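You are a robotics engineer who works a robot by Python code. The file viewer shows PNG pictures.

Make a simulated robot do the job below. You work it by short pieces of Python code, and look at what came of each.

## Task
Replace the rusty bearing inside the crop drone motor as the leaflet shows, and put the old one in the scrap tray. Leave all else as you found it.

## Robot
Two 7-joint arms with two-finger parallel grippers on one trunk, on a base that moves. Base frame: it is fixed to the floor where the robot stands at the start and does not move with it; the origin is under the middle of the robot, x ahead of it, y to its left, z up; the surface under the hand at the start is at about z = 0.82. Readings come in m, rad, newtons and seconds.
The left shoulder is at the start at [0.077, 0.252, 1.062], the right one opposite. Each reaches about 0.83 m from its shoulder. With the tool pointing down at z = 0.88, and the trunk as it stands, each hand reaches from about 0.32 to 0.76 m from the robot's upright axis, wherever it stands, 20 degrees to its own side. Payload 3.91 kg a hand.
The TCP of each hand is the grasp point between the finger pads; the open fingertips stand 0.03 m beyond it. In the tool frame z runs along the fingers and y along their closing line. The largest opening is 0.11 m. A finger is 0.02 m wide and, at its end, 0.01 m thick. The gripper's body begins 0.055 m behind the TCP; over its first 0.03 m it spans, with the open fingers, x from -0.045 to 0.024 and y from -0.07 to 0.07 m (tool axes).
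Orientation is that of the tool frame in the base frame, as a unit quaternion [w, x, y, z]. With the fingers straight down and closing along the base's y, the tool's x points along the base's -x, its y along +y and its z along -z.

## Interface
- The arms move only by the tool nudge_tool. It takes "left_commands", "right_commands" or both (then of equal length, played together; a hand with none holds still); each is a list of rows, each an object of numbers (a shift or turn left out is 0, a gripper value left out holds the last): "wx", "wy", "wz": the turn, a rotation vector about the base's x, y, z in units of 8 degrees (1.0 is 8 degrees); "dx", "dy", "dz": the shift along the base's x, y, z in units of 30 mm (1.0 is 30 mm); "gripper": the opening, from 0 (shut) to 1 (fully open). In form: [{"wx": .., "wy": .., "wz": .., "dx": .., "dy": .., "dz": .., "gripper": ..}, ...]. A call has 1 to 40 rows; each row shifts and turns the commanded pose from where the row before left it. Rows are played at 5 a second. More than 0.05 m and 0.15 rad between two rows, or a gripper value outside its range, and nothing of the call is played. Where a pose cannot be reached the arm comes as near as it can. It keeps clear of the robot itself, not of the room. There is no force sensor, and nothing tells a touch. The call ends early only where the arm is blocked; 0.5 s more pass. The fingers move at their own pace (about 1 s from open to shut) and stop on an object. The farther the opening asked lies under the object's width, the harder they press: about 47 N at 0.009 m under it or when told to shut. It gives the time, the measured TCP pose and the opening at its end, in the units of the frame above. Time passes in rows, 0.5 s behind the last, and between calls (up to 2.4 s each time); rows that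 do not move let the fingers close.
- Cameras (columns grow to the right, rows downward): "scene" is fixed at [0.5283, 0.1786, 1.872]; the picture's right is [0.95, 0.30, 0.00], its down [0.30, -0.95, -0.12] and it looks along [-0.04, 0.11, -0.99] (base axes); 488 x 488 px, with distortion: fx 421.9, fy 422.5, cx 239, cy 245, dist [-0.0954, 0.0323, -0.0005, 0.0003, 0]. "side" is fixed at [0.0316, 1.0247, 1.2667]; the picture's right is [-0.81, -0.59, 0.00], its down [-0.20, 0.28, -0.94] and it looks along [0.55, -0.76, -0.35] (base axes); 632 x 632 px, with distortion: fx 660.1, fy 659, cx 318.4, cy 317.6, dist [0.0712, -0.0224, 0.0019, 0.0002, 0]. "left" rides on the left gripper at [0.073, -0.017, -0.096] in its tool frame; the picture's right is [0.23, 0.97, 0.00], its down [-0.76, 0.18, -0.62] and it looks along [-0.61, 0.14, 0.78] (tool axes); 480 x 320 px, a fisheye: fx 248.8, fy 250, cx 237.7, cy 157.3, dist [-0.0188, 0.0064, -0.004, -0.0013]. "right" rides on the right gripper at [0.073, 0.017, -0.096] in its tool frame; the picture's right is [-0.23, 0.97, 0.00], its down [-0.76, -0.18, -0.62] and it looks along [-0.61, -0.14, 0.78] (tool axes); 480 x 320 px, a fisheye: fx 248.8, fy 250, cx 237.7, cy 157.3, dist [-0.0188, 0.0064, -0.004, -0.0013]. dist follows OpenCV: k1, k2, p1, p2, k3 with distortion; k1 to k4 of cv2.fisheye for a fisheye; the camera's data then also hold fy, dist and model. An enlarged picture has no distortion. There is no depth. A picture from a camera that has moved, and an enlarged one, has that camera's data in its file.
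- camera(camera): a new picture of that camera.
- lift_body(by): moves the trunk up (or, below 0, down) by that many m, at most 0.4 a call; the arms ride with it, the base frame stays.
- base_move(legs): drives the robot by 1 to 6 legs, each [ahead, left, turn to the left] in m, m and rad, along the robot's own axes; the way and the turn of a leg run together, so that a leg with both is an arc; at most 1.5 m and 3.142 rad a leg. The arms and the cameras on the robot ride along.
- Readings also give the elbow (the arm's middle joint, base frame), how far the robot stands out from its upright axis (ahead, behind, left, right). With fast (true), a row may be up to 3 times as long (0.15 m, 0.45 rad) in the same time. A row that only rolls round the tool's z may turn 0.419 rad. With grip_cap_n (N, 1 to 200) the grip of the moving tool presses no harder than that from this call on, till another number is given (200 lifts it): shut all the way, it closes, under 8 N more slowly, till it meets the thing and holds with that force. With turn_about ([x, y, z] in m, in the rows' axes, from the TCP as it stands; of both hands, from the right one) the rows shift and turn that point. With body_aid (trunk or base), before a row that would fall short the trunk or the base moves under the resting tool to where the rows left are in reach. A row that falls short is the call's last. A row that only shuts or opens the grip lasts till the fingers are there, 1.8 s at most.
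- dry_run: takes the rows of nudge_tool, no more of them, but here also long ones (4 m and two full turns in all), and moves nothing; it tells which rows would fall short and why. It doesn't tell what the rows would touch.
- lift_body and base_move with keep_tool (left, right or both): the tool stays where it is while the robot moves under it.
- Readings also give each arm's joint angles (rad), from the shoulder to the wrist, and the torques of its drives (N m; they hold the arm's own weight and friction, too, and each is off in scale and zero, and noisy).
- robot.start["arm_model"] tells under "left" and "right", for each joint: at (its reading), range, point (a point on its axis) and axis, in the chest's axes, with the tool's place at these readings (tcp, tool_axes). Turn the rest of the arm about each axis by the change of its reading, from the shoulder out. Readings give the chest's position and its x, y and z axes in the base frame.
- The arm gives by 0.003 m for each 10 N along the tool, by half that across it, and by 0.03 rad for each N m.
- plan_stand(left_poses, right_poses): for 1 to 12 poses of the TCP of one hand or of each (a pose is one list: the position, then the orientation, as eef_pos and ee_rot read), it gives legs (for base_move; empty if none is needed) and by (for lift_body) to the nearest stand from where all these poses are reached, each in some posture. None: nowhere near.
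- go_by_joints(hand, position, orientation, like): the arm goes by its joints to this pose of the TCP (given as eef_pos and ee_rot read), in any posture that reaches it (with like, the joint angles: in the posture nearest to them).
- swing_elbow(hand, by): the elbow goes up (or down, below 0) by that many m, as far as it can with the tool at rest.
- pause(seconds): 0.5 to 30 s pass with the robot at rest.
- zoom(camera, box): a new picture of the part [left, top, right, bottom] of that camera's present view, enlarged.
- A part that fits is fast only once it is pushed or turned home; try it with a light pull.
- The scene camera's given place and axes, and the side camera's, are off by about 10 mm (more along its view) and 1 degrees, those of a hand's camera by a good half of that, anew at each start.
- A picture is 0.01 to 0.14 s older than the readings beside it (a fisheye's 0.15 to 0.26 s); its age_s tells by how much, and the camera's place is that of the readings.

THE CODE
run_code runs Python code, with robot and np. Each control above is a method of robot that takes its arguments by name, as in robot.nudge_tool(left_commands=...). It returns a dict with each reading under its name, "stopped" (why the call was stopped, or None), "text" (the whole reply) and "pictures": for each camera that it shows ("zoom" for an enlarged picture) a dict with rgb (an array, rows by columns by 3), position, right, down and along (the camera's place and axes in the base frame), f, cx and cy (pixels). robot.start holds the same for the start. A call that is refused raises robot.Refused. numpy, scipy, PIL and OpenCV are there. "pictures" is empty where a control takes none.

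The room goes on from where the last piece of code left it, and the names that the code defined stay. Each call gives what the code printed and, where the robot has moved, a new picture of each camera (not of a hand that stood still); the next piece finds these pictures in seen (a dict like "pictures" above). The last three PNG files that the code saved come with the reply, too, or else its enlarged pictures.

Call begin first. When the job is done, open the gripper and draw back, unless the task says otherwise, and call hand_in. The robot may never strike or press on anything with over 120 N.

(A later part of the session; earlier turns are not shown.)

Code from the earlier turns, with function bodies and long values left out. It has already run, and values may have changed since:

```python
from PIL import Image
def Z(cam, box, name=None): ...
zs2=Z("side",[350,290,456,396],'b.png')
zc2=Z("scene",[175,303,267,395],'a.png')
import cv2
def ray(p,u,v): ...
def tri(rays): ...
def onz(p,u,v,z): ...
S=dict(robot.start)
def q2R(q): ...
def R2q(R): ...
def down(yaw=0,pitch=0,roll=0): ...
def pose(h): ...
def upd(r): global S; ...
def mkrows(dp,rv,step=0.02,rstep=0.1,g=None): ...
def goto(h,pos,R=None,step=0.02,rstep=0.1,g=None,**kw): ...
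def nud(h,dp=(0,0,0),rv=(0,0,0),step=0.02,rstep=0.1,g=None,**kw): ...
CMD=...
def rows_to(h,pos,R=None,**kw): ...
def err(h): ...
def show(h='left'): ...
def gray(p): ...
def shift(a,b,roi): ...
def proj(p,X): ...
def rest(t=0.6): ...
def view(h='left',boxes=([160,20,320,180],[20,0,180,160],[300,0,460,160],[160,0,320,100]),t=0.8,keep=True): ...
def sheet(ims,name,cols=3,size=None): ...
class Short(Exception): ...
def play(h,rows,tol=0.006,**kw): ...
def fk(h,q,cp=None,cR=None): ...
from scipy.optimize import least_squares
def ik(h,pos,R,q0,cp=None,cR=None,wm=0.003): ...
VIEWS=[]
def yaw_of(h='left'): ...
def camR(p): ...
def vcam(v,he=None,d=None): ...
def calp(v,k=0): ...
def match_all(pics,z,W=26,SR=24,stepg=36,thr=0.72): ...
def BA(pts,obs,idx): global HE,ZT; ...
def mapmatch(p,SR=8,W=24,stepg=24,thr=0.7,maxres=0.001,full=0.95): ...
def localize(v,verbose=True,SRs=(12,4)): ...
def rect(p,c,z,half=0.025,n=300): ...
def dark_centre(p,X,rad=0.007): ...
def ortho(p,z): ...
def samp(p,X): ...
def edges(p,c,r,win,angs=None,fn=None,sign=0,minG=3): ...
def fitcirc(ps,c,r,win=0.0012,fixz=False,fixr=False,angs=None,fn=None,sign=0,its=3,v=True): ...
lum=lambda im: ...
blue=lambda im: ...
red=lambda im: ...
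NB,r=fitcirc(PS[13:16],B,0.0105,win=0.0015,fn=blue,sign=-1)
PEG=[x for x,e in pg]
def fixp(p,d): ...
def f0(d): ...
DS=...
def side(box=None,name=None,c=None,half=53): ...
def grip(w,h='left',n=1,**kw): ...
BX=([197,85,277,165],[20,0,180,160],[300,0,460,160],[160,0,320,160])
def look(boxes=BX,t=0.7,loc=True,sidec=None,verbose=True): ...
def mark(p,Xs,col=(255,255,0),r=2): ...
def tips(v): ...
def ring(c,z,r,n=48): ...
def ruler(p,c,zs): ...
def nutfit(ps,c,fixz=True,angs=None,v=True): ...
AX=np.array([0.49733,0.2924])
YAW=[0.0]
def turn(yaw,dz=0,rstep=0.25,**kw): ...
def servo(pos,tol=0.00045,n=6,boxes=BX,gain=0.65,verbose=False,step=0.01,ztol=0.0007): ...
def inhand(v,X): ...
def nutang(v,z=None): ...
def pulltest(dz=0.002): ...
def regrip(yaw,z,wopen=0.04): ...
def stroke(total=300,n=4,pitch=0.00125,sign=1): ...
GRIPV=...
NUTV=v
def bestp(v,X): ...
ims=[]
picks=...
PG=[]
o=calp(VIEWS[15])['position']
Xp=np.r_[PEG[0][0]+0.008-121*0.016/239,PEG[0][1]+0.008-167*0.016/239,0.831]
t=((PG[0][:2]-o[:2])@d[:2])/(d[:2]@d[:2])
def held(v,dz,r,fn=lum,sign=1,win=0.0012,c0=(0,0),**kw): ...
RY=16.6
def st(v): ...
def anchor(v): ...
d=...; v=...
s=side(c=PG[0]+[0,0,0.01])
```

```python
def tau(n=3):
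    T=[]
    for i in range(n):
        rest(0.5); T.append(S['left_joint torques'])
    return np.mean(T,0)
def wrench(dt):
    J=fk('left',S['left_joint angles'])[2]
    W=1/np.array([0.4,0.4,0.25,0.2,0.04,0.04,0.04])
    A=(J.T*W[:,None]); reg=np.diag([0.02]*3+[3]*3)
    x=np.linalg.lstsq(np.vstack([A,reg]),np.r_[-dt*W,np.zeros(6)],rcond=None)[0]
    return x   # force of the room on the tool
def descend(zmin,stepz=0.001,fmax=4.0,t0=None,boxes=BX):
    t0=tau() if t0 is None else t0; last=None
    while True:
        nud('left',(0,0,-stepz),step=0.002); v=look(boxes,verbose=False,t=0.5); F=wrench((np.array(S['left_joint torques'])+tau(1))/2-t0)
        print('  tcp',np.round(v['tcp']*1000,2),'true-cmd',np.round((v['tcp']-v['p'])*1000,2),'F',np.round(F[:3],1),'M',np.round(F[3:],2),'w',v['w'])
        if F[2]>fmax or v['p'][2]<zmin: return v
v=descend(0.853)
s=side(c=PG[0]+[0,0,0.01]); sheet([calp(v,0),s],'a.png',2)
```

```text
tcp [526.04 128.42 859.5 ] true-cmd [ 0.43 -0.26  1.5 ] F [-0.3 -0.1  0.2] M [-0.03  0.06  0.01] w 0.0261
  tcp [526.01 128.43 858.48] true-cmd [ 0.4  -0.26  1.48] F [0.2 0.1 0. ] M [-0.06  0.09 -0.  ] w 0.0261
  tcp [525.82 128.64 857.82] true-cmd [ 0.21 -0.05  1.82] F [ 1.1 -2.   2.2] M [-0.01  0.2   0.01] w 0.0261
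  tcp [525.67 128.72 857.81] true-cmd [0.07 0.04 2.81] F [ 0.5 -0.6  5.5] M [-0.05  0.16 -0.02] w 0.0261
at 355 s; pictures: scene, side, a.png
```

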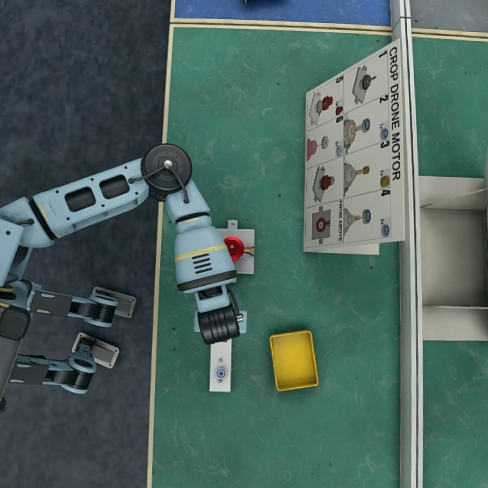

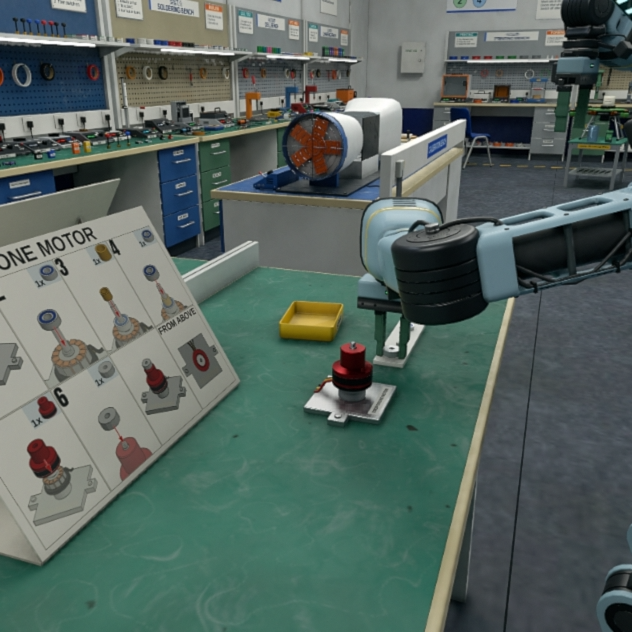

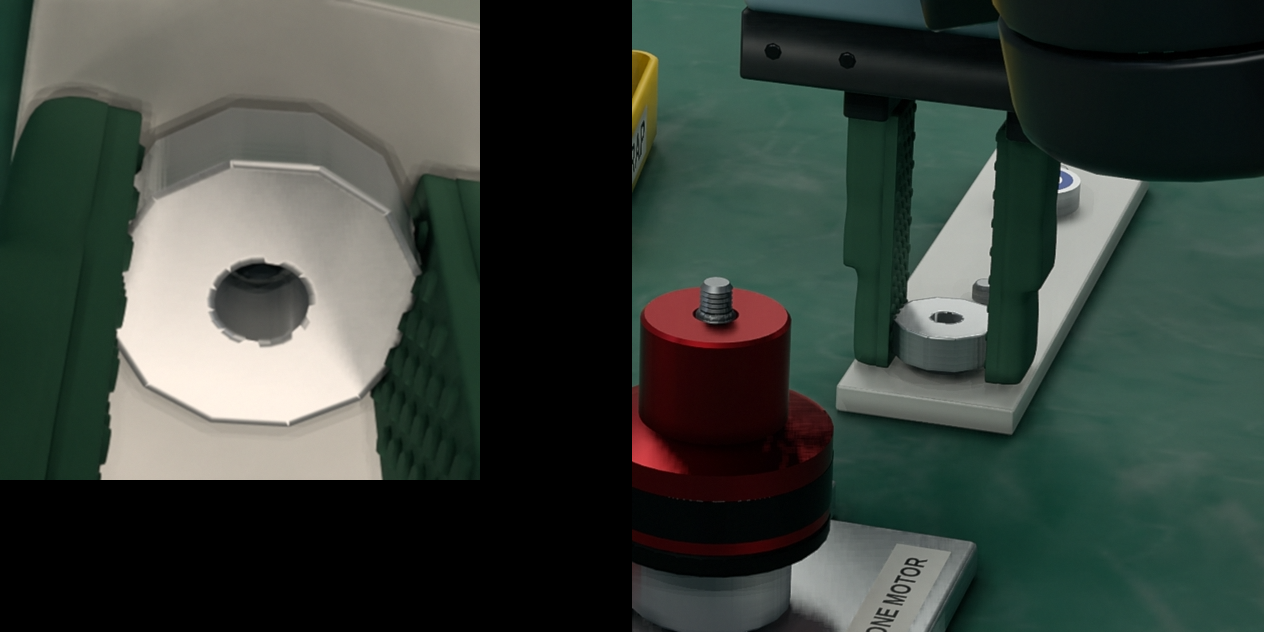

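```python
NUTPARK=dict(tcp=v['tcp'].copy(),yaw=YAW[0])
nud('left',(0,0,0.001)); grip(0.045); rest(0.5)
CMD['left'][0][2]+=0.0015
goto('left',np.r_[PG[0][:2],0.90],step=0.008); v=look(); ims=[calp(v,3)]
c,a=nutfit([calp(v,3)],np.r_[PG[0][:2],0.8404])
goto('left',np.r_[PG[0][:2],0.975]); goto('left',np.r_[AX,0.975],g=0.056/0.11)
v=look(); anchor(v); v=servo(np.r_[AX,0.95]); BELL0=v
v=servo(np.r_[AX,0.913]); T0=tau()
grip(0.0,grip_cap_n=35); v=look(); print(wrench(tau()-T0),v['w']); BELLG=v
sheet(ims+[calp(v,3),side(c=np.r_[AX,0.89])],'a.png',3,480)
```

```text
loc n 175 med 0.12 tcp [0.526  0.1287 0.9003] true-cmd [0.43 0.   0.28] [-2.2 -1.3 -4.7]
nut [525.84 128.47 840.4   14.  ] flat angle -4.58 med 0.046
loc n 156 med 0.08 tcp [0.4973 0.2935 0.9725] true-cmd [ 0.01  1.15 -2.46] [-2.9 -1.5 -5. ]
servo 2 err [-0.41 -0.22  0.38] rot [-2.5 -1.3 -5.2]
servo 2 err [-0.1  -0.12 -0.25] rot [-2.1 -1.2 -5.2]
loc n 181 med 0.1 tcp [0.4973 0.2923 0.913 ] true-cmd [-0.06 -0.13  0.03] [-1.9 -1.4 -5.2]
[-0.3544 -0.4311  0.3924  0.053  -0.0378  0.0291] 0.0355
at 376 s; pictures: scene, left, side, a.png
```

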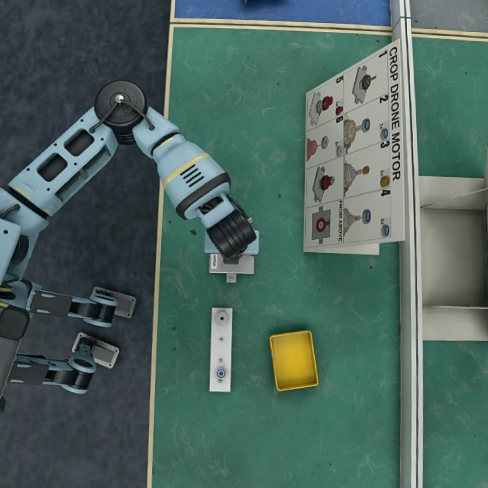

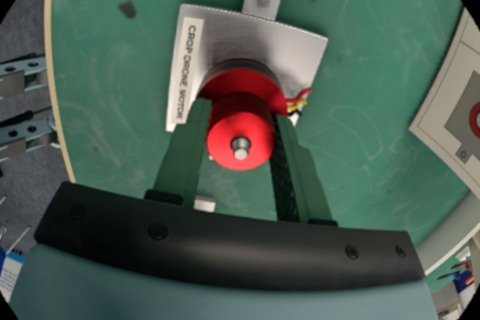

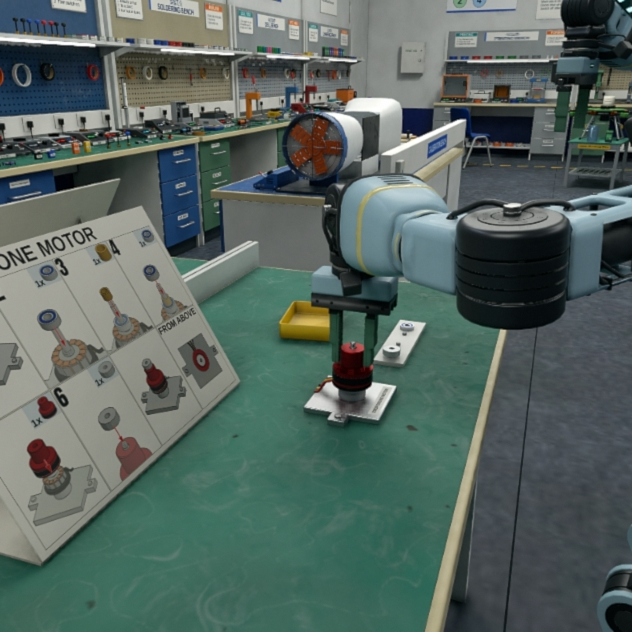

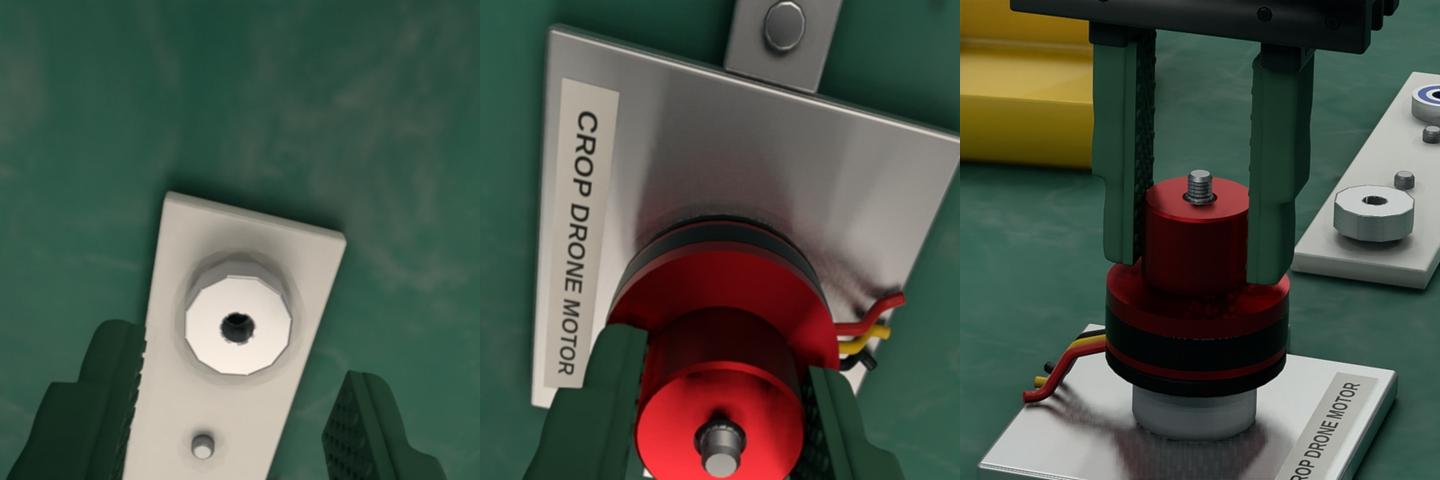

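```python
def Fnow(t0): return wrench((np.array(S['left_joint torques'])+tau(1))/2-t0)
def vmove(steps,t0,xy=None,fmax=15,boxes=BX):
    v=None; corr=np.zeros(2)
    for dz in steps:
        nud('left',(corr[0],corr[1],dz),step=0.002); CMD['left'][0][:2]-=corr
        v=look(boxes,verbose=False,t=0.5); F=Fnow(t0)
        print('  tcp',np.round(v['tcp']*1000,2),'true-cmd',np.round((v['tcp']-v['p'])*1000,2),'F',np.round(F[:3],1),'M',np.round(F[3:],2),'w',v['w'])
        if xy is not None:
            corr=0.6*((np.array(xy)-v['tcp'][:2])+np.where(np.abs(F[:2])>1.5,F[:2],0)/6700)
        if abs(F[2])>fmax: print('force limit'); break
    return v
v=vmove([0.002,0.003,0.005,0.005,0.008],T0,AX)
sheet([calp(v,3),side(c=np.r_[AX,0.89])],'a.png',2)
```

```text
tcp [497.31 292.36 913.73] true-cmd [-0.02 -0.04 -1.27] F [-0.2 -0.4 -0.7] M [ 0.03 -0.02 -0.  ] w 0.0355
  tcp [497.35 292.52 917.76] true-cmd [ 0.02  0.12 -0.24] F [-0.4 -0.1 -0.7] M [-0.01 -0.09 -0.02] w 0.0355
  tcp [497.43 292.42 921.91] true-cmd [ 0.1   0.02 -1.09] F [-1.   0.2 -0.8] M [-0.05 -0.18  0.01] w 0.0355
  tcp [497.8  292.53 927.3 ] true-cmd [ 0.47  0.13 -0.7 ] F [-0.4 -0.4 -0.6] M [ 0.07 -0.07 -0.  ] w 0.0355
  tcp [497.12 292.24 935.89] true-cmd [-0.21 -0.16 -0.11] F [-1.3 -0.2 -0.5] M [-0.01 -0.22 -0.  ] w 0.0355
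at 385 s; pictures: scene, left, side, a.png
```

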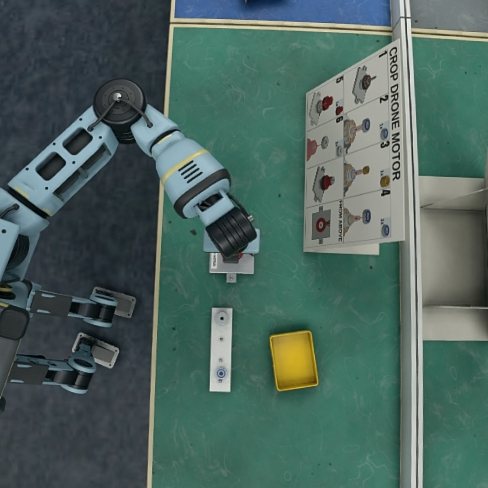

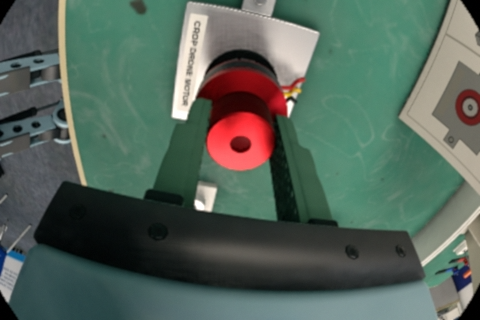

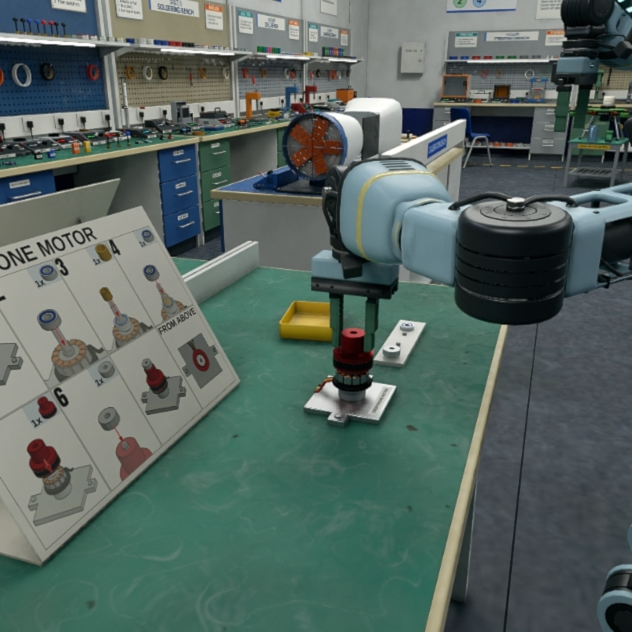

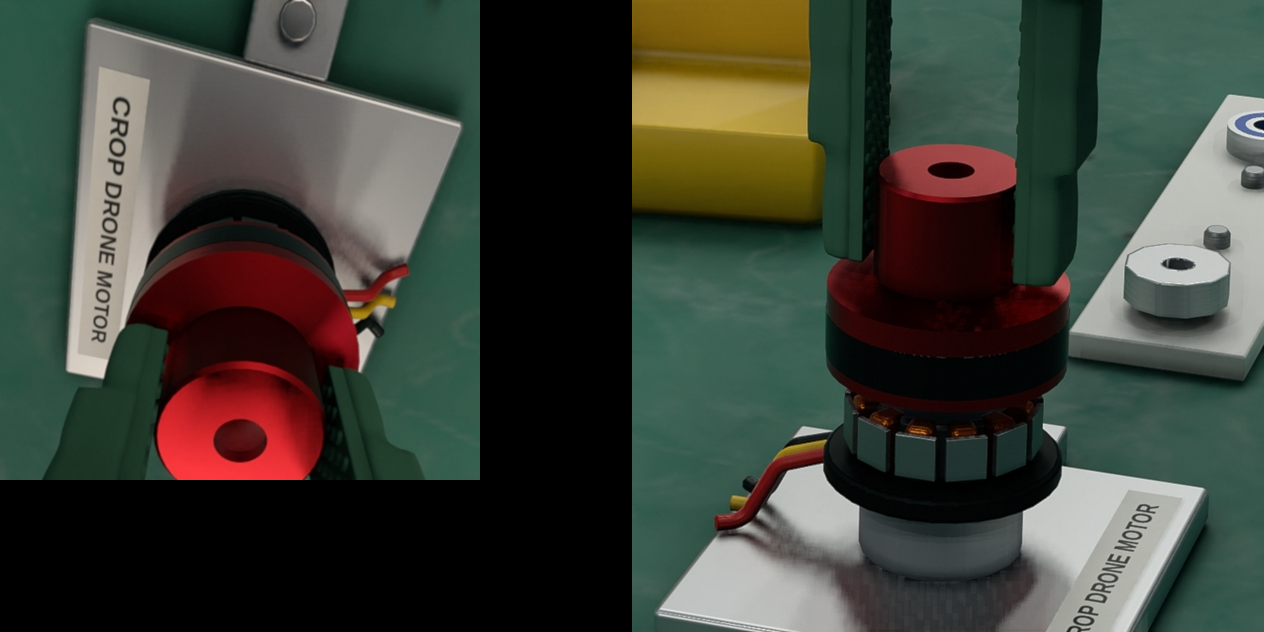

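```python
v=vmove([0.008,0.01,0.015,0.025],T0,AX)
BELLV=v
s=side(c=np.r_[AX,0.90]); STACK0=s
Image.fromarray(ruler(s,AX,np.arange(0.85,0.95,0.005))).save('a.png')
```

```text
tcp [498.23 291.49 944.05] true-cmd [ 0.9  -0.91  0.05] F [-1.5  0.  -0.7] M [-0.01 -0.27 -0.01] w 0.0355
  tcp [496.15 293.4  953.4 ] true-cmd [-1.18  1.   -0.6 ] F [-1.4  0.4 -0.6] M [-0.08 -0.22  0.01] w 0.0355
  tcp [496.48 292.97 968.99] true-cmd [-0.85  0.57 -0.01] F [-2.4 -0.2 -0.6] M [ 0.02 -0.42  0.01] w 0.0355
  tcp [496.43 292.84 994.49] true-cmd [-0.9   0.44  0.49] F [-4.4  0.7 -1.5] M [-0.09 -0.84  0.01] w 0.0355
at 397 s; pictures: scene, left, side, a.png
```

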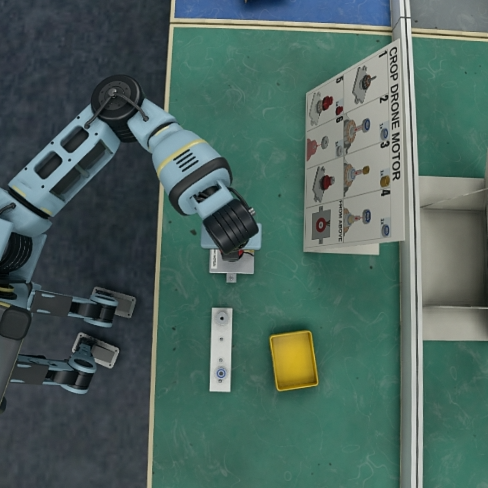

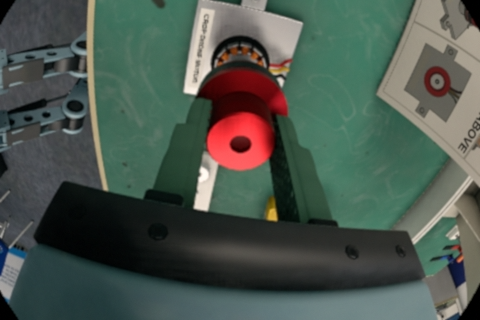

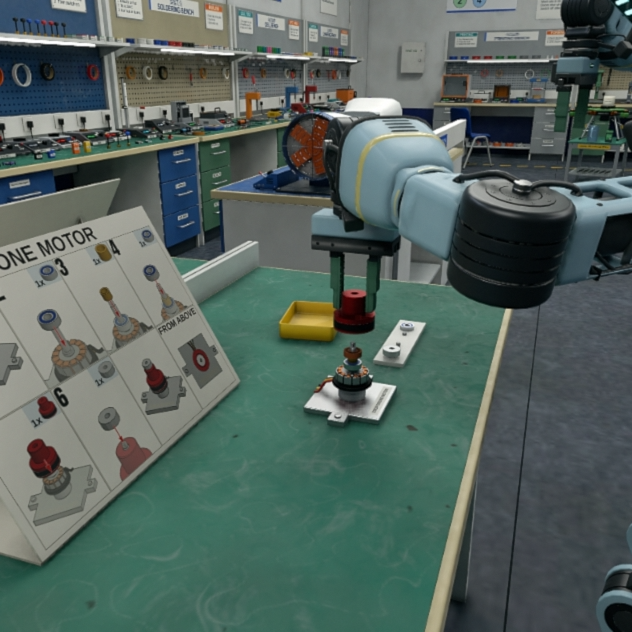

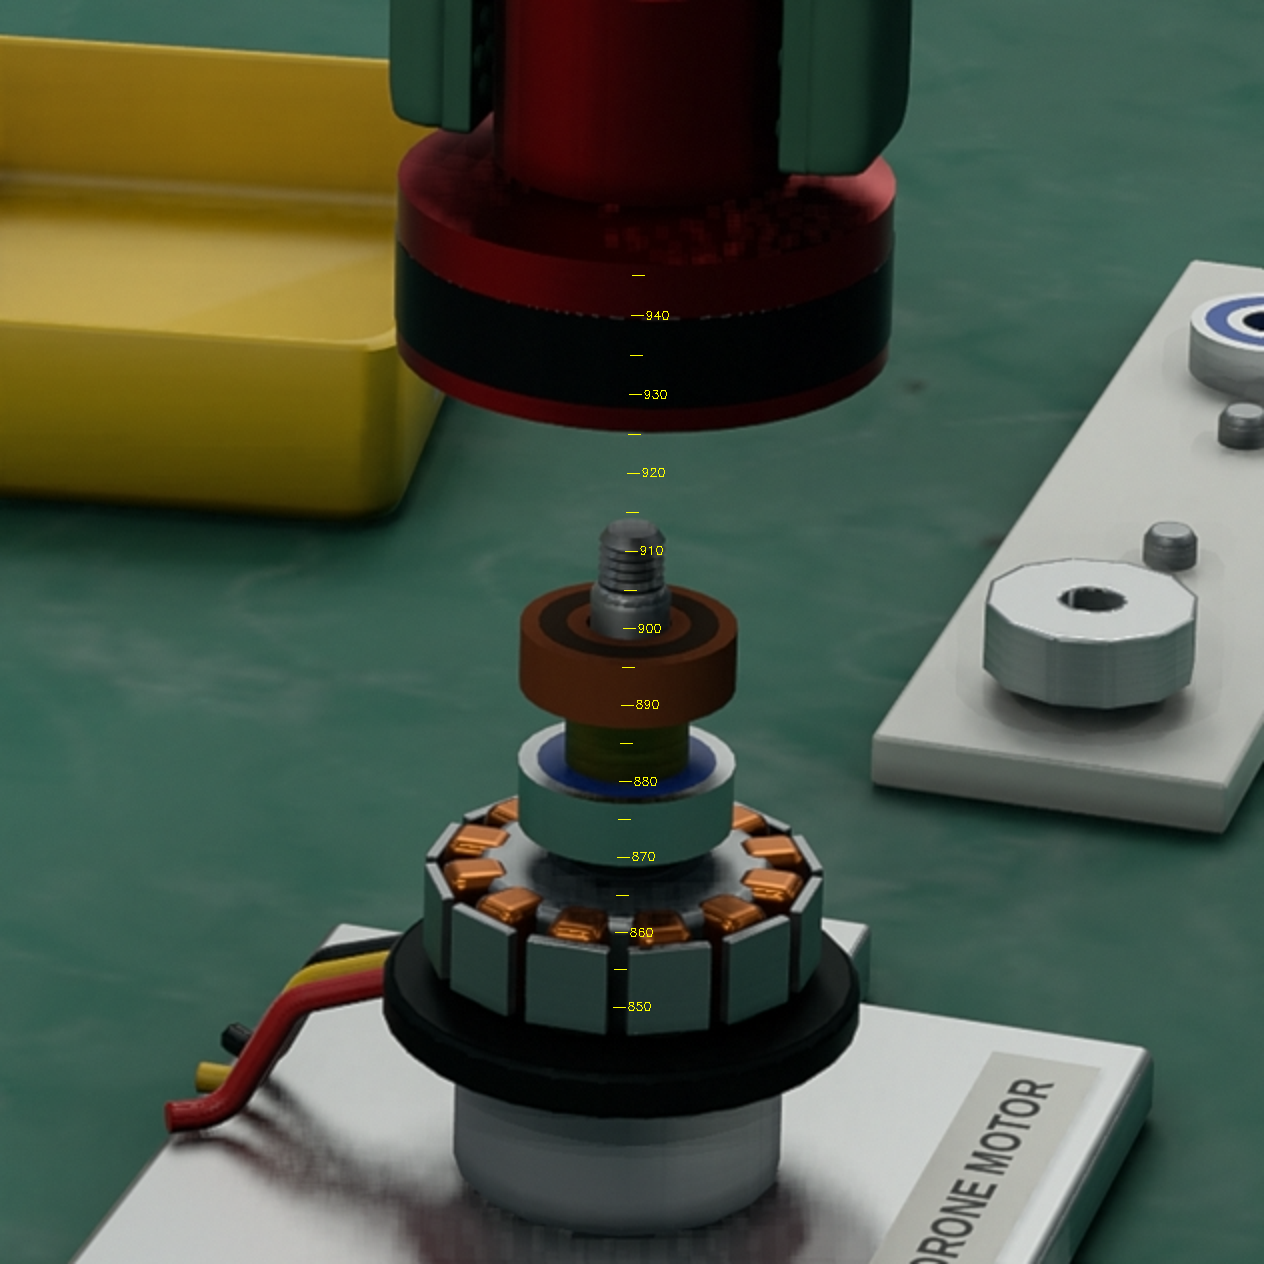

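```python
BP=np.array([0.590,0.195])
goto('left',np.r_[BP,0.995],step=0.015); goto('left',np.r_[BP,0.895],step=0.012)
v=look(); anchor(v); goto('left',np.r_[BP,0.8835],step=0.004)
v=descend(0.874,fmax=3.5)
BELLPARK=v['tcp'].copy()
sheet([calp(v,3),side(c=np.r_[BP,0.85])],'a.png',2)
```

```text
loc n 253 med 0.11 tcp [0.5895 0.1943 0.8938] true-cmd [-0.45 -0.67 -1.24] [-2.4 -1.4 -5.2]
  tcp [590.83 194.88 883.84] true-cmd [ 0.83 -0.12  1.34] F [ 0.8 -0.  -0. ] M [0.01 0.14 0.  ] w 0.0355
  tcp [590.88 194.81 882.51] true-cmd [ 0.88 -0.19  1.01] F [ 0.4 -0.2 -0.1] M [0.04 0.05 0.02] w 0.0355
  tcp [590.61 195.74 882.21] true-cmd [0.61 0.74 1.71] F [-0.4  0.2  0.2] M [-0.05 -0.04 -0.01] w 0.0355
  tcp [590.68 195.76 881.5 ] true-cmd [0.68 0.76 2.  ] F [ 0.6 -0.2 -0.1] M [0.04 0.08 0.01] w 0.0355
  tcp [590.26 195.45 880.67] true-cmd [0.26 0.45 2.17] F [ 1.  -0.1 -0.1] M [ 0.01  0.12 -0.01] w 0.0355
  tcp [590.75 194.56 878.27] true-cmd [ 0.75 -0.44  0.77] F [ 0.5 -0.5 -0.4] M [ 0.08  0.08 -0.  ] w 0.0355
  tcp [590.74 194.58 878.39] true-cmd [ 0.74 -0.42  1.89] F [ 0.3 -0.3 -0.2] M [ 0.07  0.03 -0.02] w 0.0355
  tcp [590.79 194.6  876.98] true-cmd [ 0.79 -0.4   1.48] F [ 0.7  0.1 -0.5] M [0.01 0.12 0.02] w 0.0355
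  tcp [590.79 194.66 876.32] true-cmd [ 0.79 -0.34  1.82] F [ 1.4 -0.1  1.5] M [0.13 0.19 0.01] w 0.0355
  tcp [590.73 194.79 876.33] true-cmd [ 0.73 -0.21  2.83] F [ 2.1 -1.9  3.6] M [0.05 0.24 0.02] w 0.0355
at 419 s; pictures: scene, left, side, a.png
```

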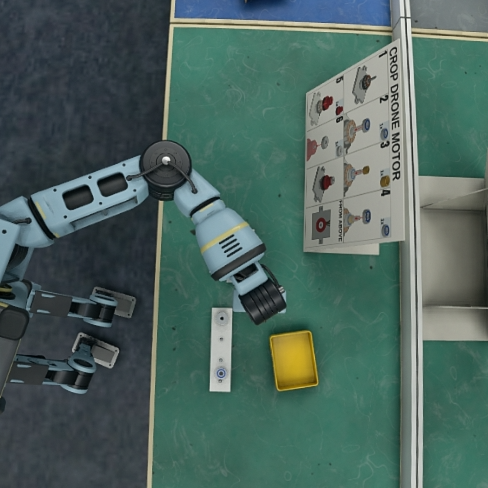

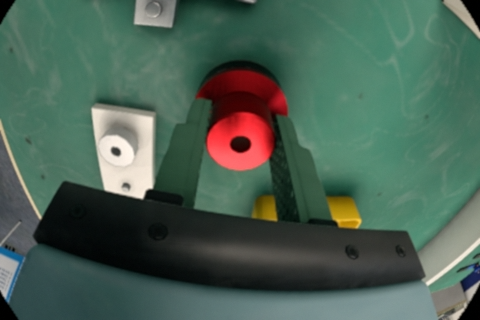

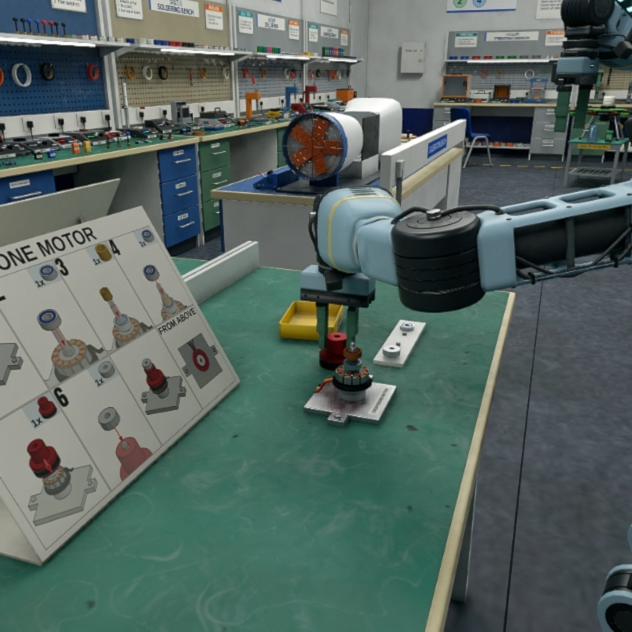

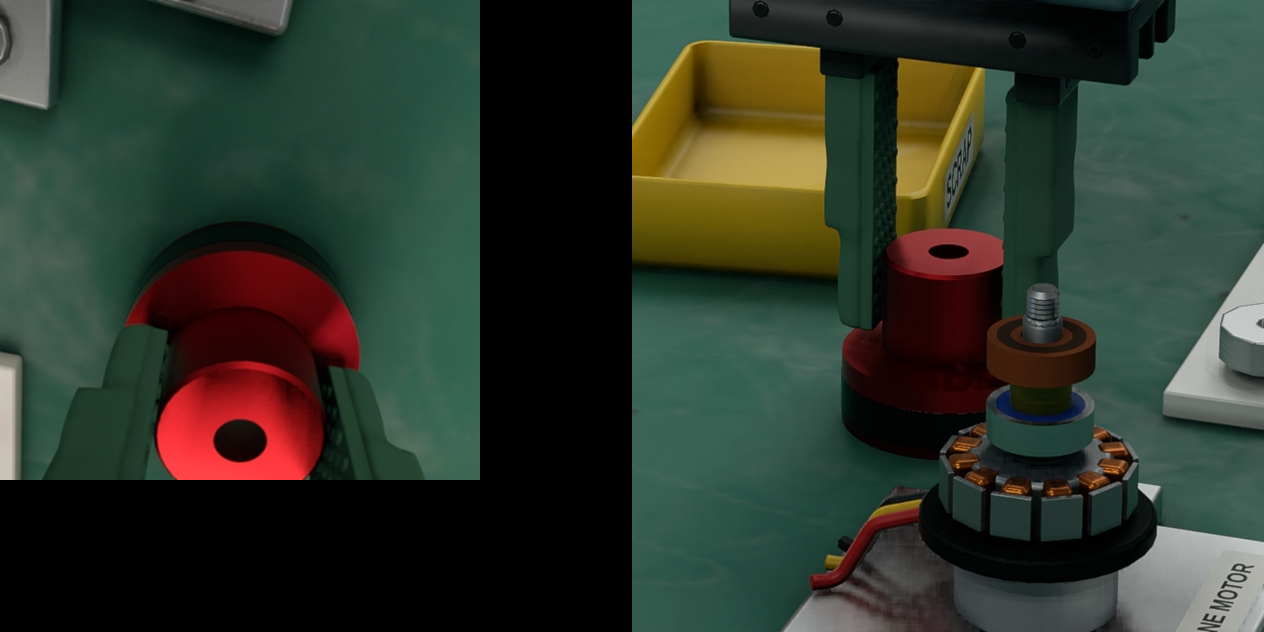

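```python
nud('left',(0,0,0.001)); grip(0.058); rest(0.5); CMD['left'][0][2]+=0.0015
goto('left',np.r_[BP,0.93],step=0.008); BV=[look()]
goto('left',np.r_[BP,0.975]); goto('left',np.r_[AX,0.975],g=0.046/0.11)
BX2=([197,60,277,140],[20,0,180,160],[300,0,460,160],[160,0,320,160])
v=look(BX2); anchor(v); MV=[v]
goto('left',np.r_[AX,0.96])
for y in (30,-165,-73.4):
    turn(y); MV.append(look(BX2))
ps=[calp(v,0) for v in MV]
RB,r=fitcirc(ps,np.r_[AX,0.901],0.0105,fn=lambda im:im[...,0],sign=1)
sheet(ps,'a.png',2)
sheet([rect(p,AX,0.9128,half=0.008) for p in ps],'b.png',4)
```

```text
loc n 227 med 0.1 tcp [0.591  0.1961 0.9278] true-cmd [ 1.03  1.12 -2.16] [-2.6 -2.3 -5.6]
loc n 137 med 0.08 tcp [0.4988 0.2934 0.9743] true-cmd [ 1.52  1.04 -0.67] [-2.  -2.  -4.8]
loc n 115 med 0.09 tcp [0.4968 0.2902 0.9603] true-cmd [-0.55 -2.16  0.29] [ 1.2 -2.5 -3.3]
loc n 181 med 0.1 tcp [0.4965 0.2908 0.9599] true-cmd [-0.8  -1.58 -0.07] [-2.7  0.4 -4.8]
loc n 132 med 0.08 tcp [0.4969 0.292  0.9611] true-cmd [-0.43 -0.44  1.14] [-0.8 -4.3 -6. ]
circ [497.37 292.87 901.39  10.74] n 288 med 0.073
at 436 s; pictures: scene, left, side, a.png, b.png
```

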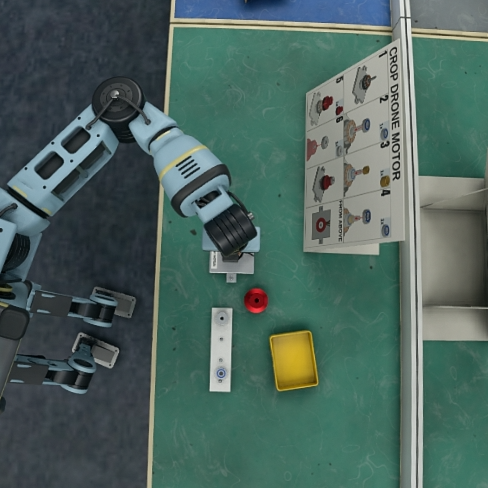

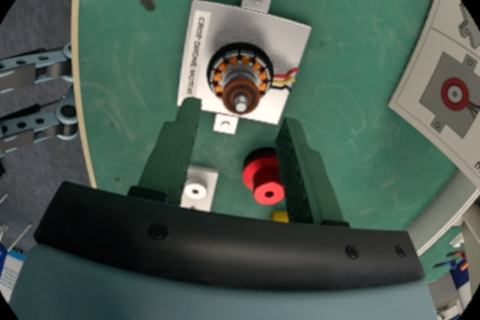

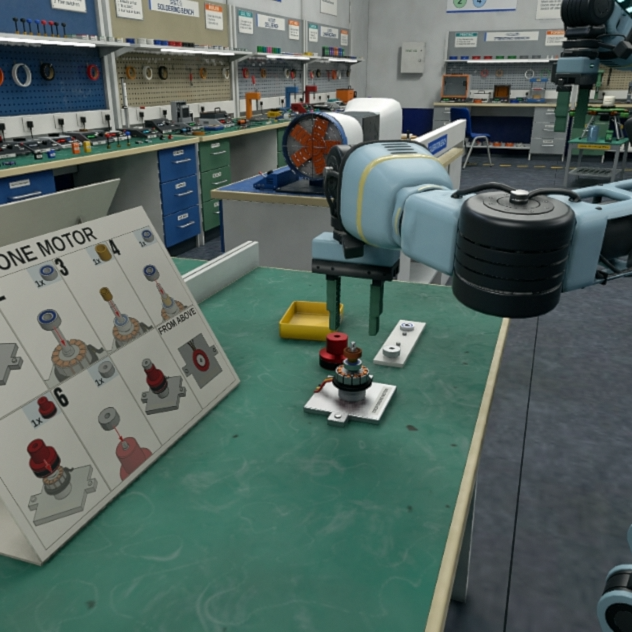

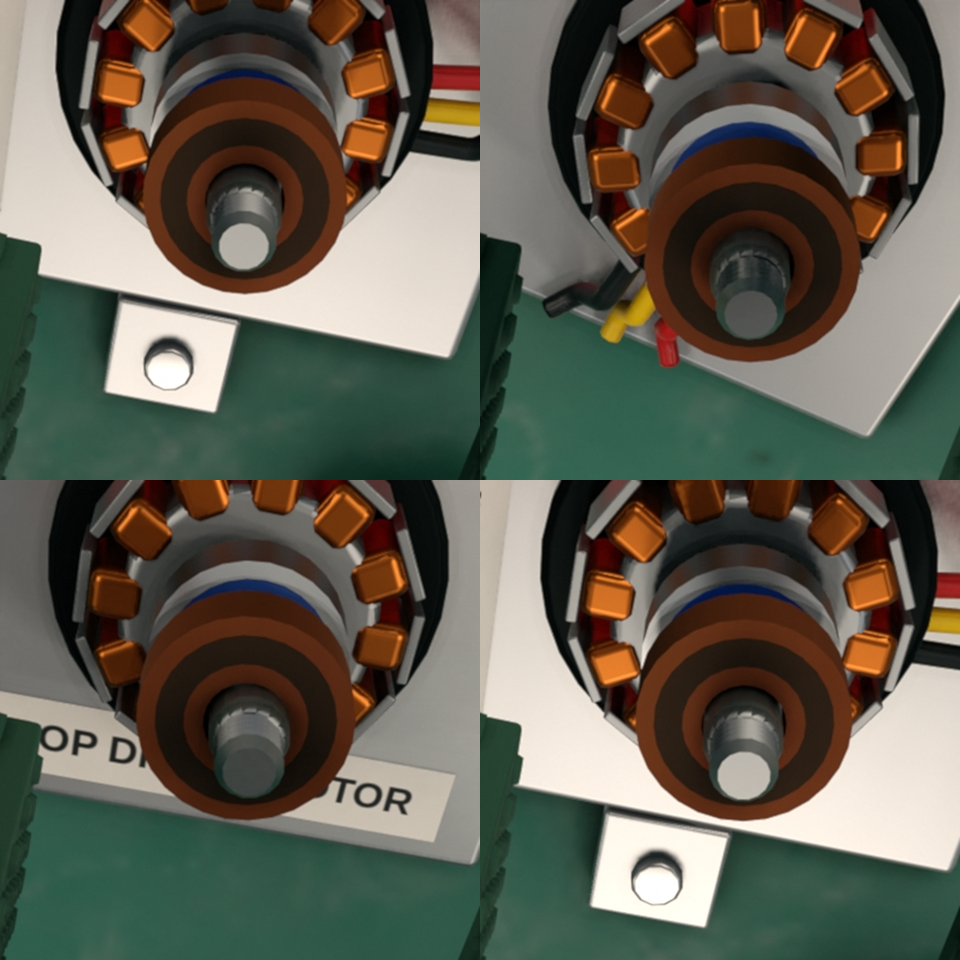

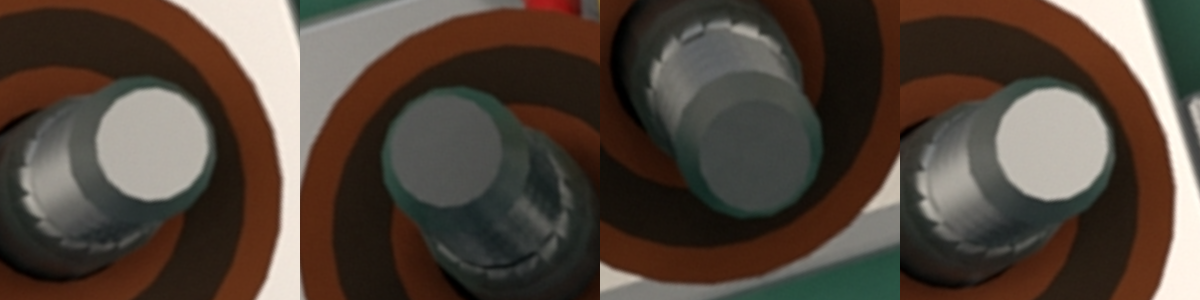

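```python
SH,r=fitcirc([ps[0],ps[1],ps[3]],np.r_[AX,0.9135],0.003,win=0.0006,fn=lum,sign=-1)
anchor(MV[-1]); v=servo(np.r_[AX,0.9225]); T0=tau()
grip(0.0,grip_cap_n=25); v=look(); print(wrench(tau()-T0),v['w']); RUSTG=v
s0=side(c=np.r_[AX,0.90])
v=vmove([0.002,0.004,0.006,0.006],T0,AX)
nud('left',(0,0,0.03),step=0.006); v=look(); RUSTV=v
sheet([s0,side(c=np.r_[AX,0.90])],'a.png',2); sheet([calp(RUSTG,0),calp(v,0)],'b.png',2)
```

```text
circ [497.53 292.44 913.17   3.  ] n 216 med 0.026
servo 2 err [ 0.26 -0.15 -0.1 ] rot [-0.9 -5.  -6.1]
loc n 176 med 0.09 tcp [0.4976 0.2922 0.9224] true-cmd [ 0.22 -0.17 -0.12] [-0.9 -5.1 -6.1]
[-0.2756  0.1978 -0.3064 -0.0252 -0.0801  0.0196] 0.025
  tcp [497.03 292.2  925.34] true-cmd [-0.3  -0.2   0.84] F [ 0.9 -1.2 -0.5] M [-0.14 -0.29 -0.01] w 0.025
  tcp [497.21 292.41 928.82] true-cmd [-0.12  0.01  0.32] F [ 0.8 -3.2 -1.1] M [-0.36 -0.16  0.06] w 0.025
  tcp [496.23 292.58 935.51] true-cmd [-1.1   0.18  1.01] F [-0.7  0.2  0.3] M [-0.07 -0.13  0.01] w 0.025
  tcp [497.37 292.06 940.16] true-cmd [ 0.04 -0.34 -0.34] F [-1.1  0.1  0.2] M [-0.01 -0.2   0.02] w 0.025
loc n 167 med 0.08 tcp [0.4968 0.292  0.9708] true-cmd [-0.48 -0.39  0.34] [-1.4 -5.2 -6.1]
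at 454 s; pictures: scene, left, side, a.png, b.png
```

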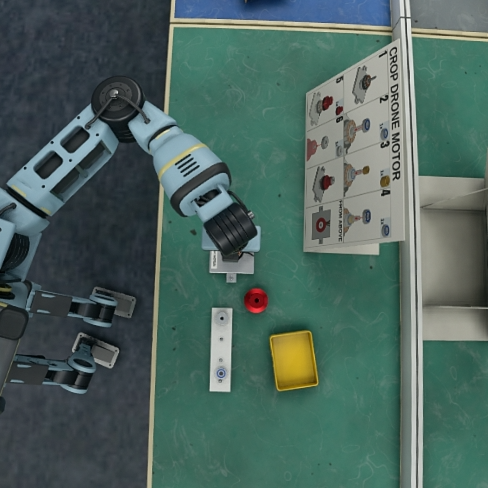

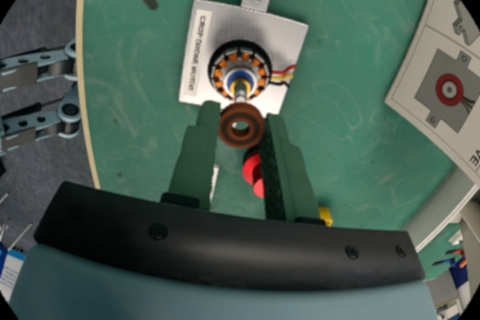

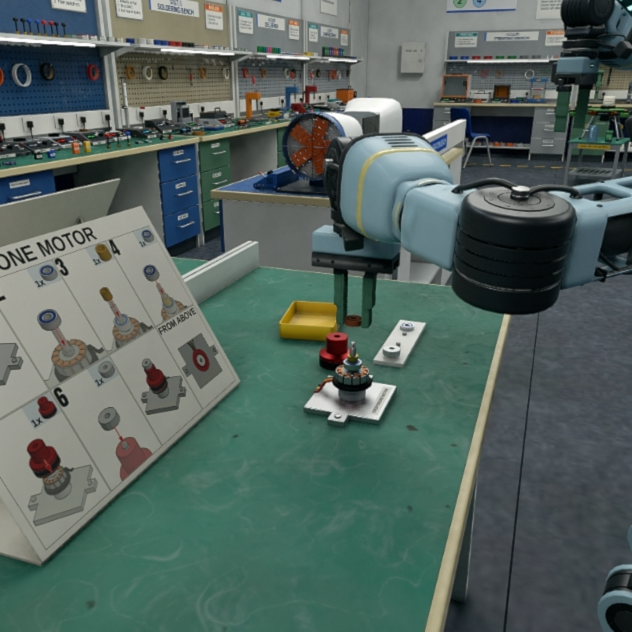

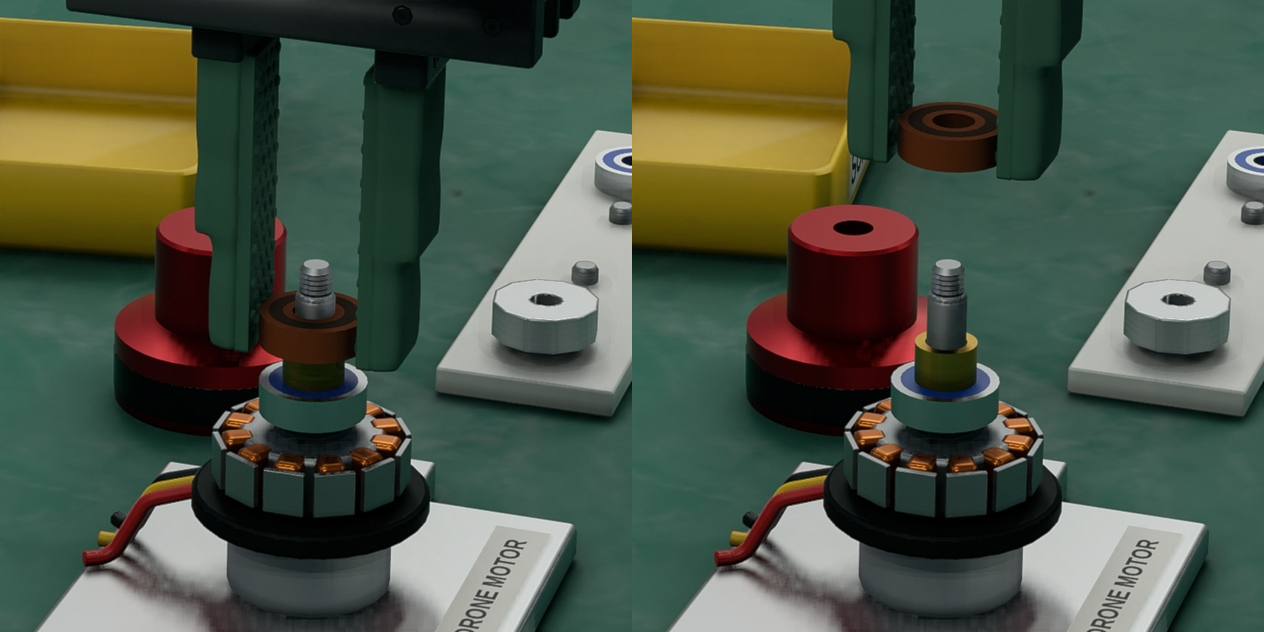

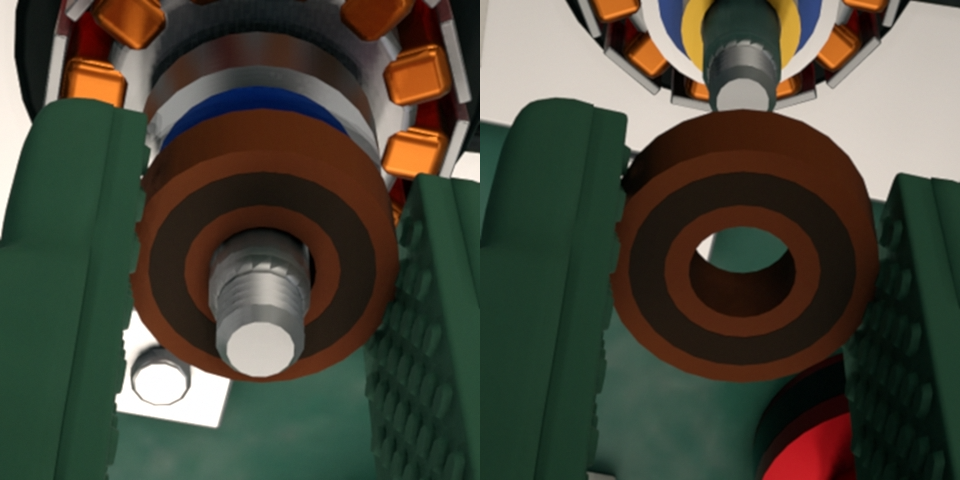

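```python
sc=Z('scene',[200,290,330,420])
DC=np.zeros(6)
X0=onz(zc2,245,370,0.835); DC[:2]=(NB-X0)[:2]
for SR in (20,5):
    m=mapmatch(fixp(sc,DC),SR=SR,thr=0.6,maxres=0.002); Xs=np.array([a[0] for a in m]); uv=np.array([a[1] for a in m])
    s=least_squares(lambda d:np.r_[(proj(fixp(sc,d/1000),Xs)-uv).ravel()/0.5,d/np.array([10,10,10,17,17,17])],DC*1000,loss='cauchy'); DC=s.x/1000; print(len(m),DC,np.median(np.abs(s.fun)))
p=fixp(sc,DC); hsv=cv2.cvtColor(p['rgb'],cv2.COLOR_RGB2HSV); m=((hsv[...,0]>15)&(hsv[...,0]<35)&(hsv[...,1]>120)).astype(np.uint8)
c=max(cv2.findContours(m,cv2.RETR_EXTERNAL,cv2.CHAIN_APPROX_NONE)[0],key=cv2.contourArea)[:,0]
W=np.array([onz(p,u,v_,0.843)[:2] for u,v_ in c]); rr=cv2.minAreaRect((W*1000).astype(np.float32)); print(rr)
TRAY=np.array(rr[0])/1000; TRAY0=p
print(robot.dry_run(left_commands=rows_to('left',np.r_[TRAY,0.97],step=0.05)+mkrows(np.array([0,0,-0.12]),np.zeros(3),0.03))['text'])
Image.fromarray(mark(p,[np.r_[TRAY,0.822]],(255,0,0))['rgb']).save('a.png')
```

```text
213 [ 0.0085  0.0069 -0.008   0.0097 -0.0103  0.0117] 0.2289664203016173
210 [ 0.0081  0.0075 -0.0081  0.0093 -0.0106  0.0116] 0.149978112586723
((719.76220703125, 87.88268280029297), (102.72724914550781, 133.80545043945312), 25.748355865478516)
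every row is in reach
at 454 s; pictures: scene, side, a.png
```

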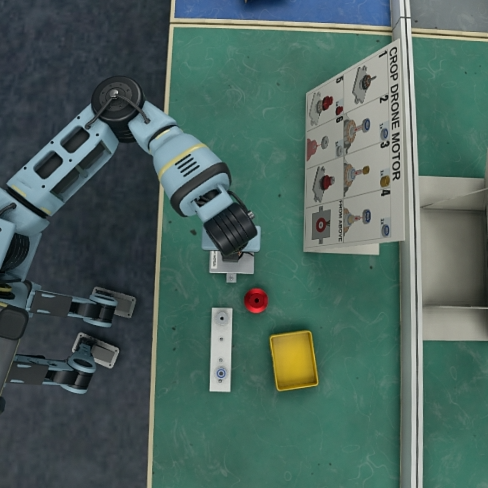

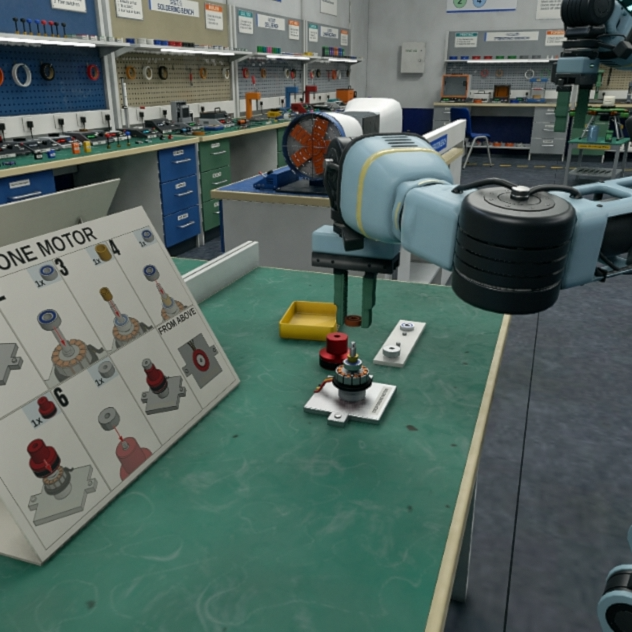

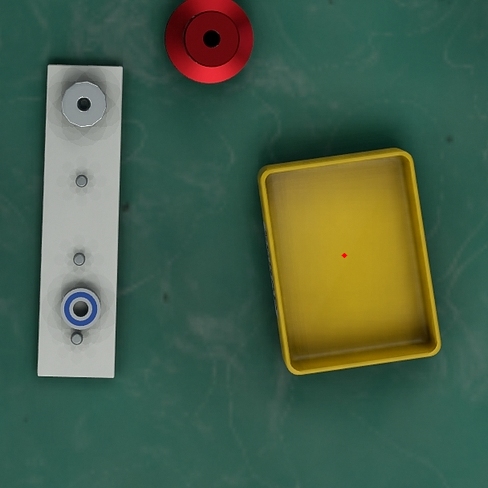

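```python
TP=TRAY+[-0.005,0.0]
goto('left',np.r_[0.56,0.17,0.975],step=0.018); goto('left',np.r_[TP,0.955],step=0.018); goto('left',np.r_[TP,0.885],step=0.012)
v=look(); anchor(v); goto('left',np.r_[TP,0.859],step=0.005)
v=descend(0.847,stepz=0.0012,fmax=2.5)
sheet([calp(v,3),side(c=np.r_[TP,0.85])],'a.png',2)
```

```text
loc n 159 med 0.12 tcp [0.7143 0.0879 0.8845] true-cmd [-0.44  0.02 -0.51] [-2.1 -1.5 -5.9]
  tcp [715.61  88.67 858.61] true-cmd [0.84 0.78 0.81] F [-0.3  0.1  0.2] M [-0.01 -0.07  0.01] w 0.025
  tcp [715.61  88.67 857.59] true-cmd [0.85 0.79 0.99] F [-1.  -0.1  0.4] M [-0.01 -0.2  -0.  ] w 0.025
  tcp [715.63  88.65 856.5 ] true-cmd [0.87 0.76 1.1 ] F [-0.4  0.2  0.3] M [-0.05 -0.08  0.01] w 0.025
  tcp [714.67  88.3  855.43] true-cmd [-0.1   0.42  1.23] F [-0.2 -0.1 -0.2] M [ 0.01 -0.04 -0.  ] w 0.025
  tcp [714.79  88.39 853.94] true-cmd [0.02 0.5  0.94] F [-0.7  0.2  0.3] M [-0.05 -0.13 -0.  ] w 0.025
  tcp [714.89  88.46 853.66] true-cmd [0.13 0.58 1.86] F [0.2 0.4 2.9] M [ 0.01 -0.1   0.  ] w 0.025
at 474 s; pictures: scene, left, side, a.png
```

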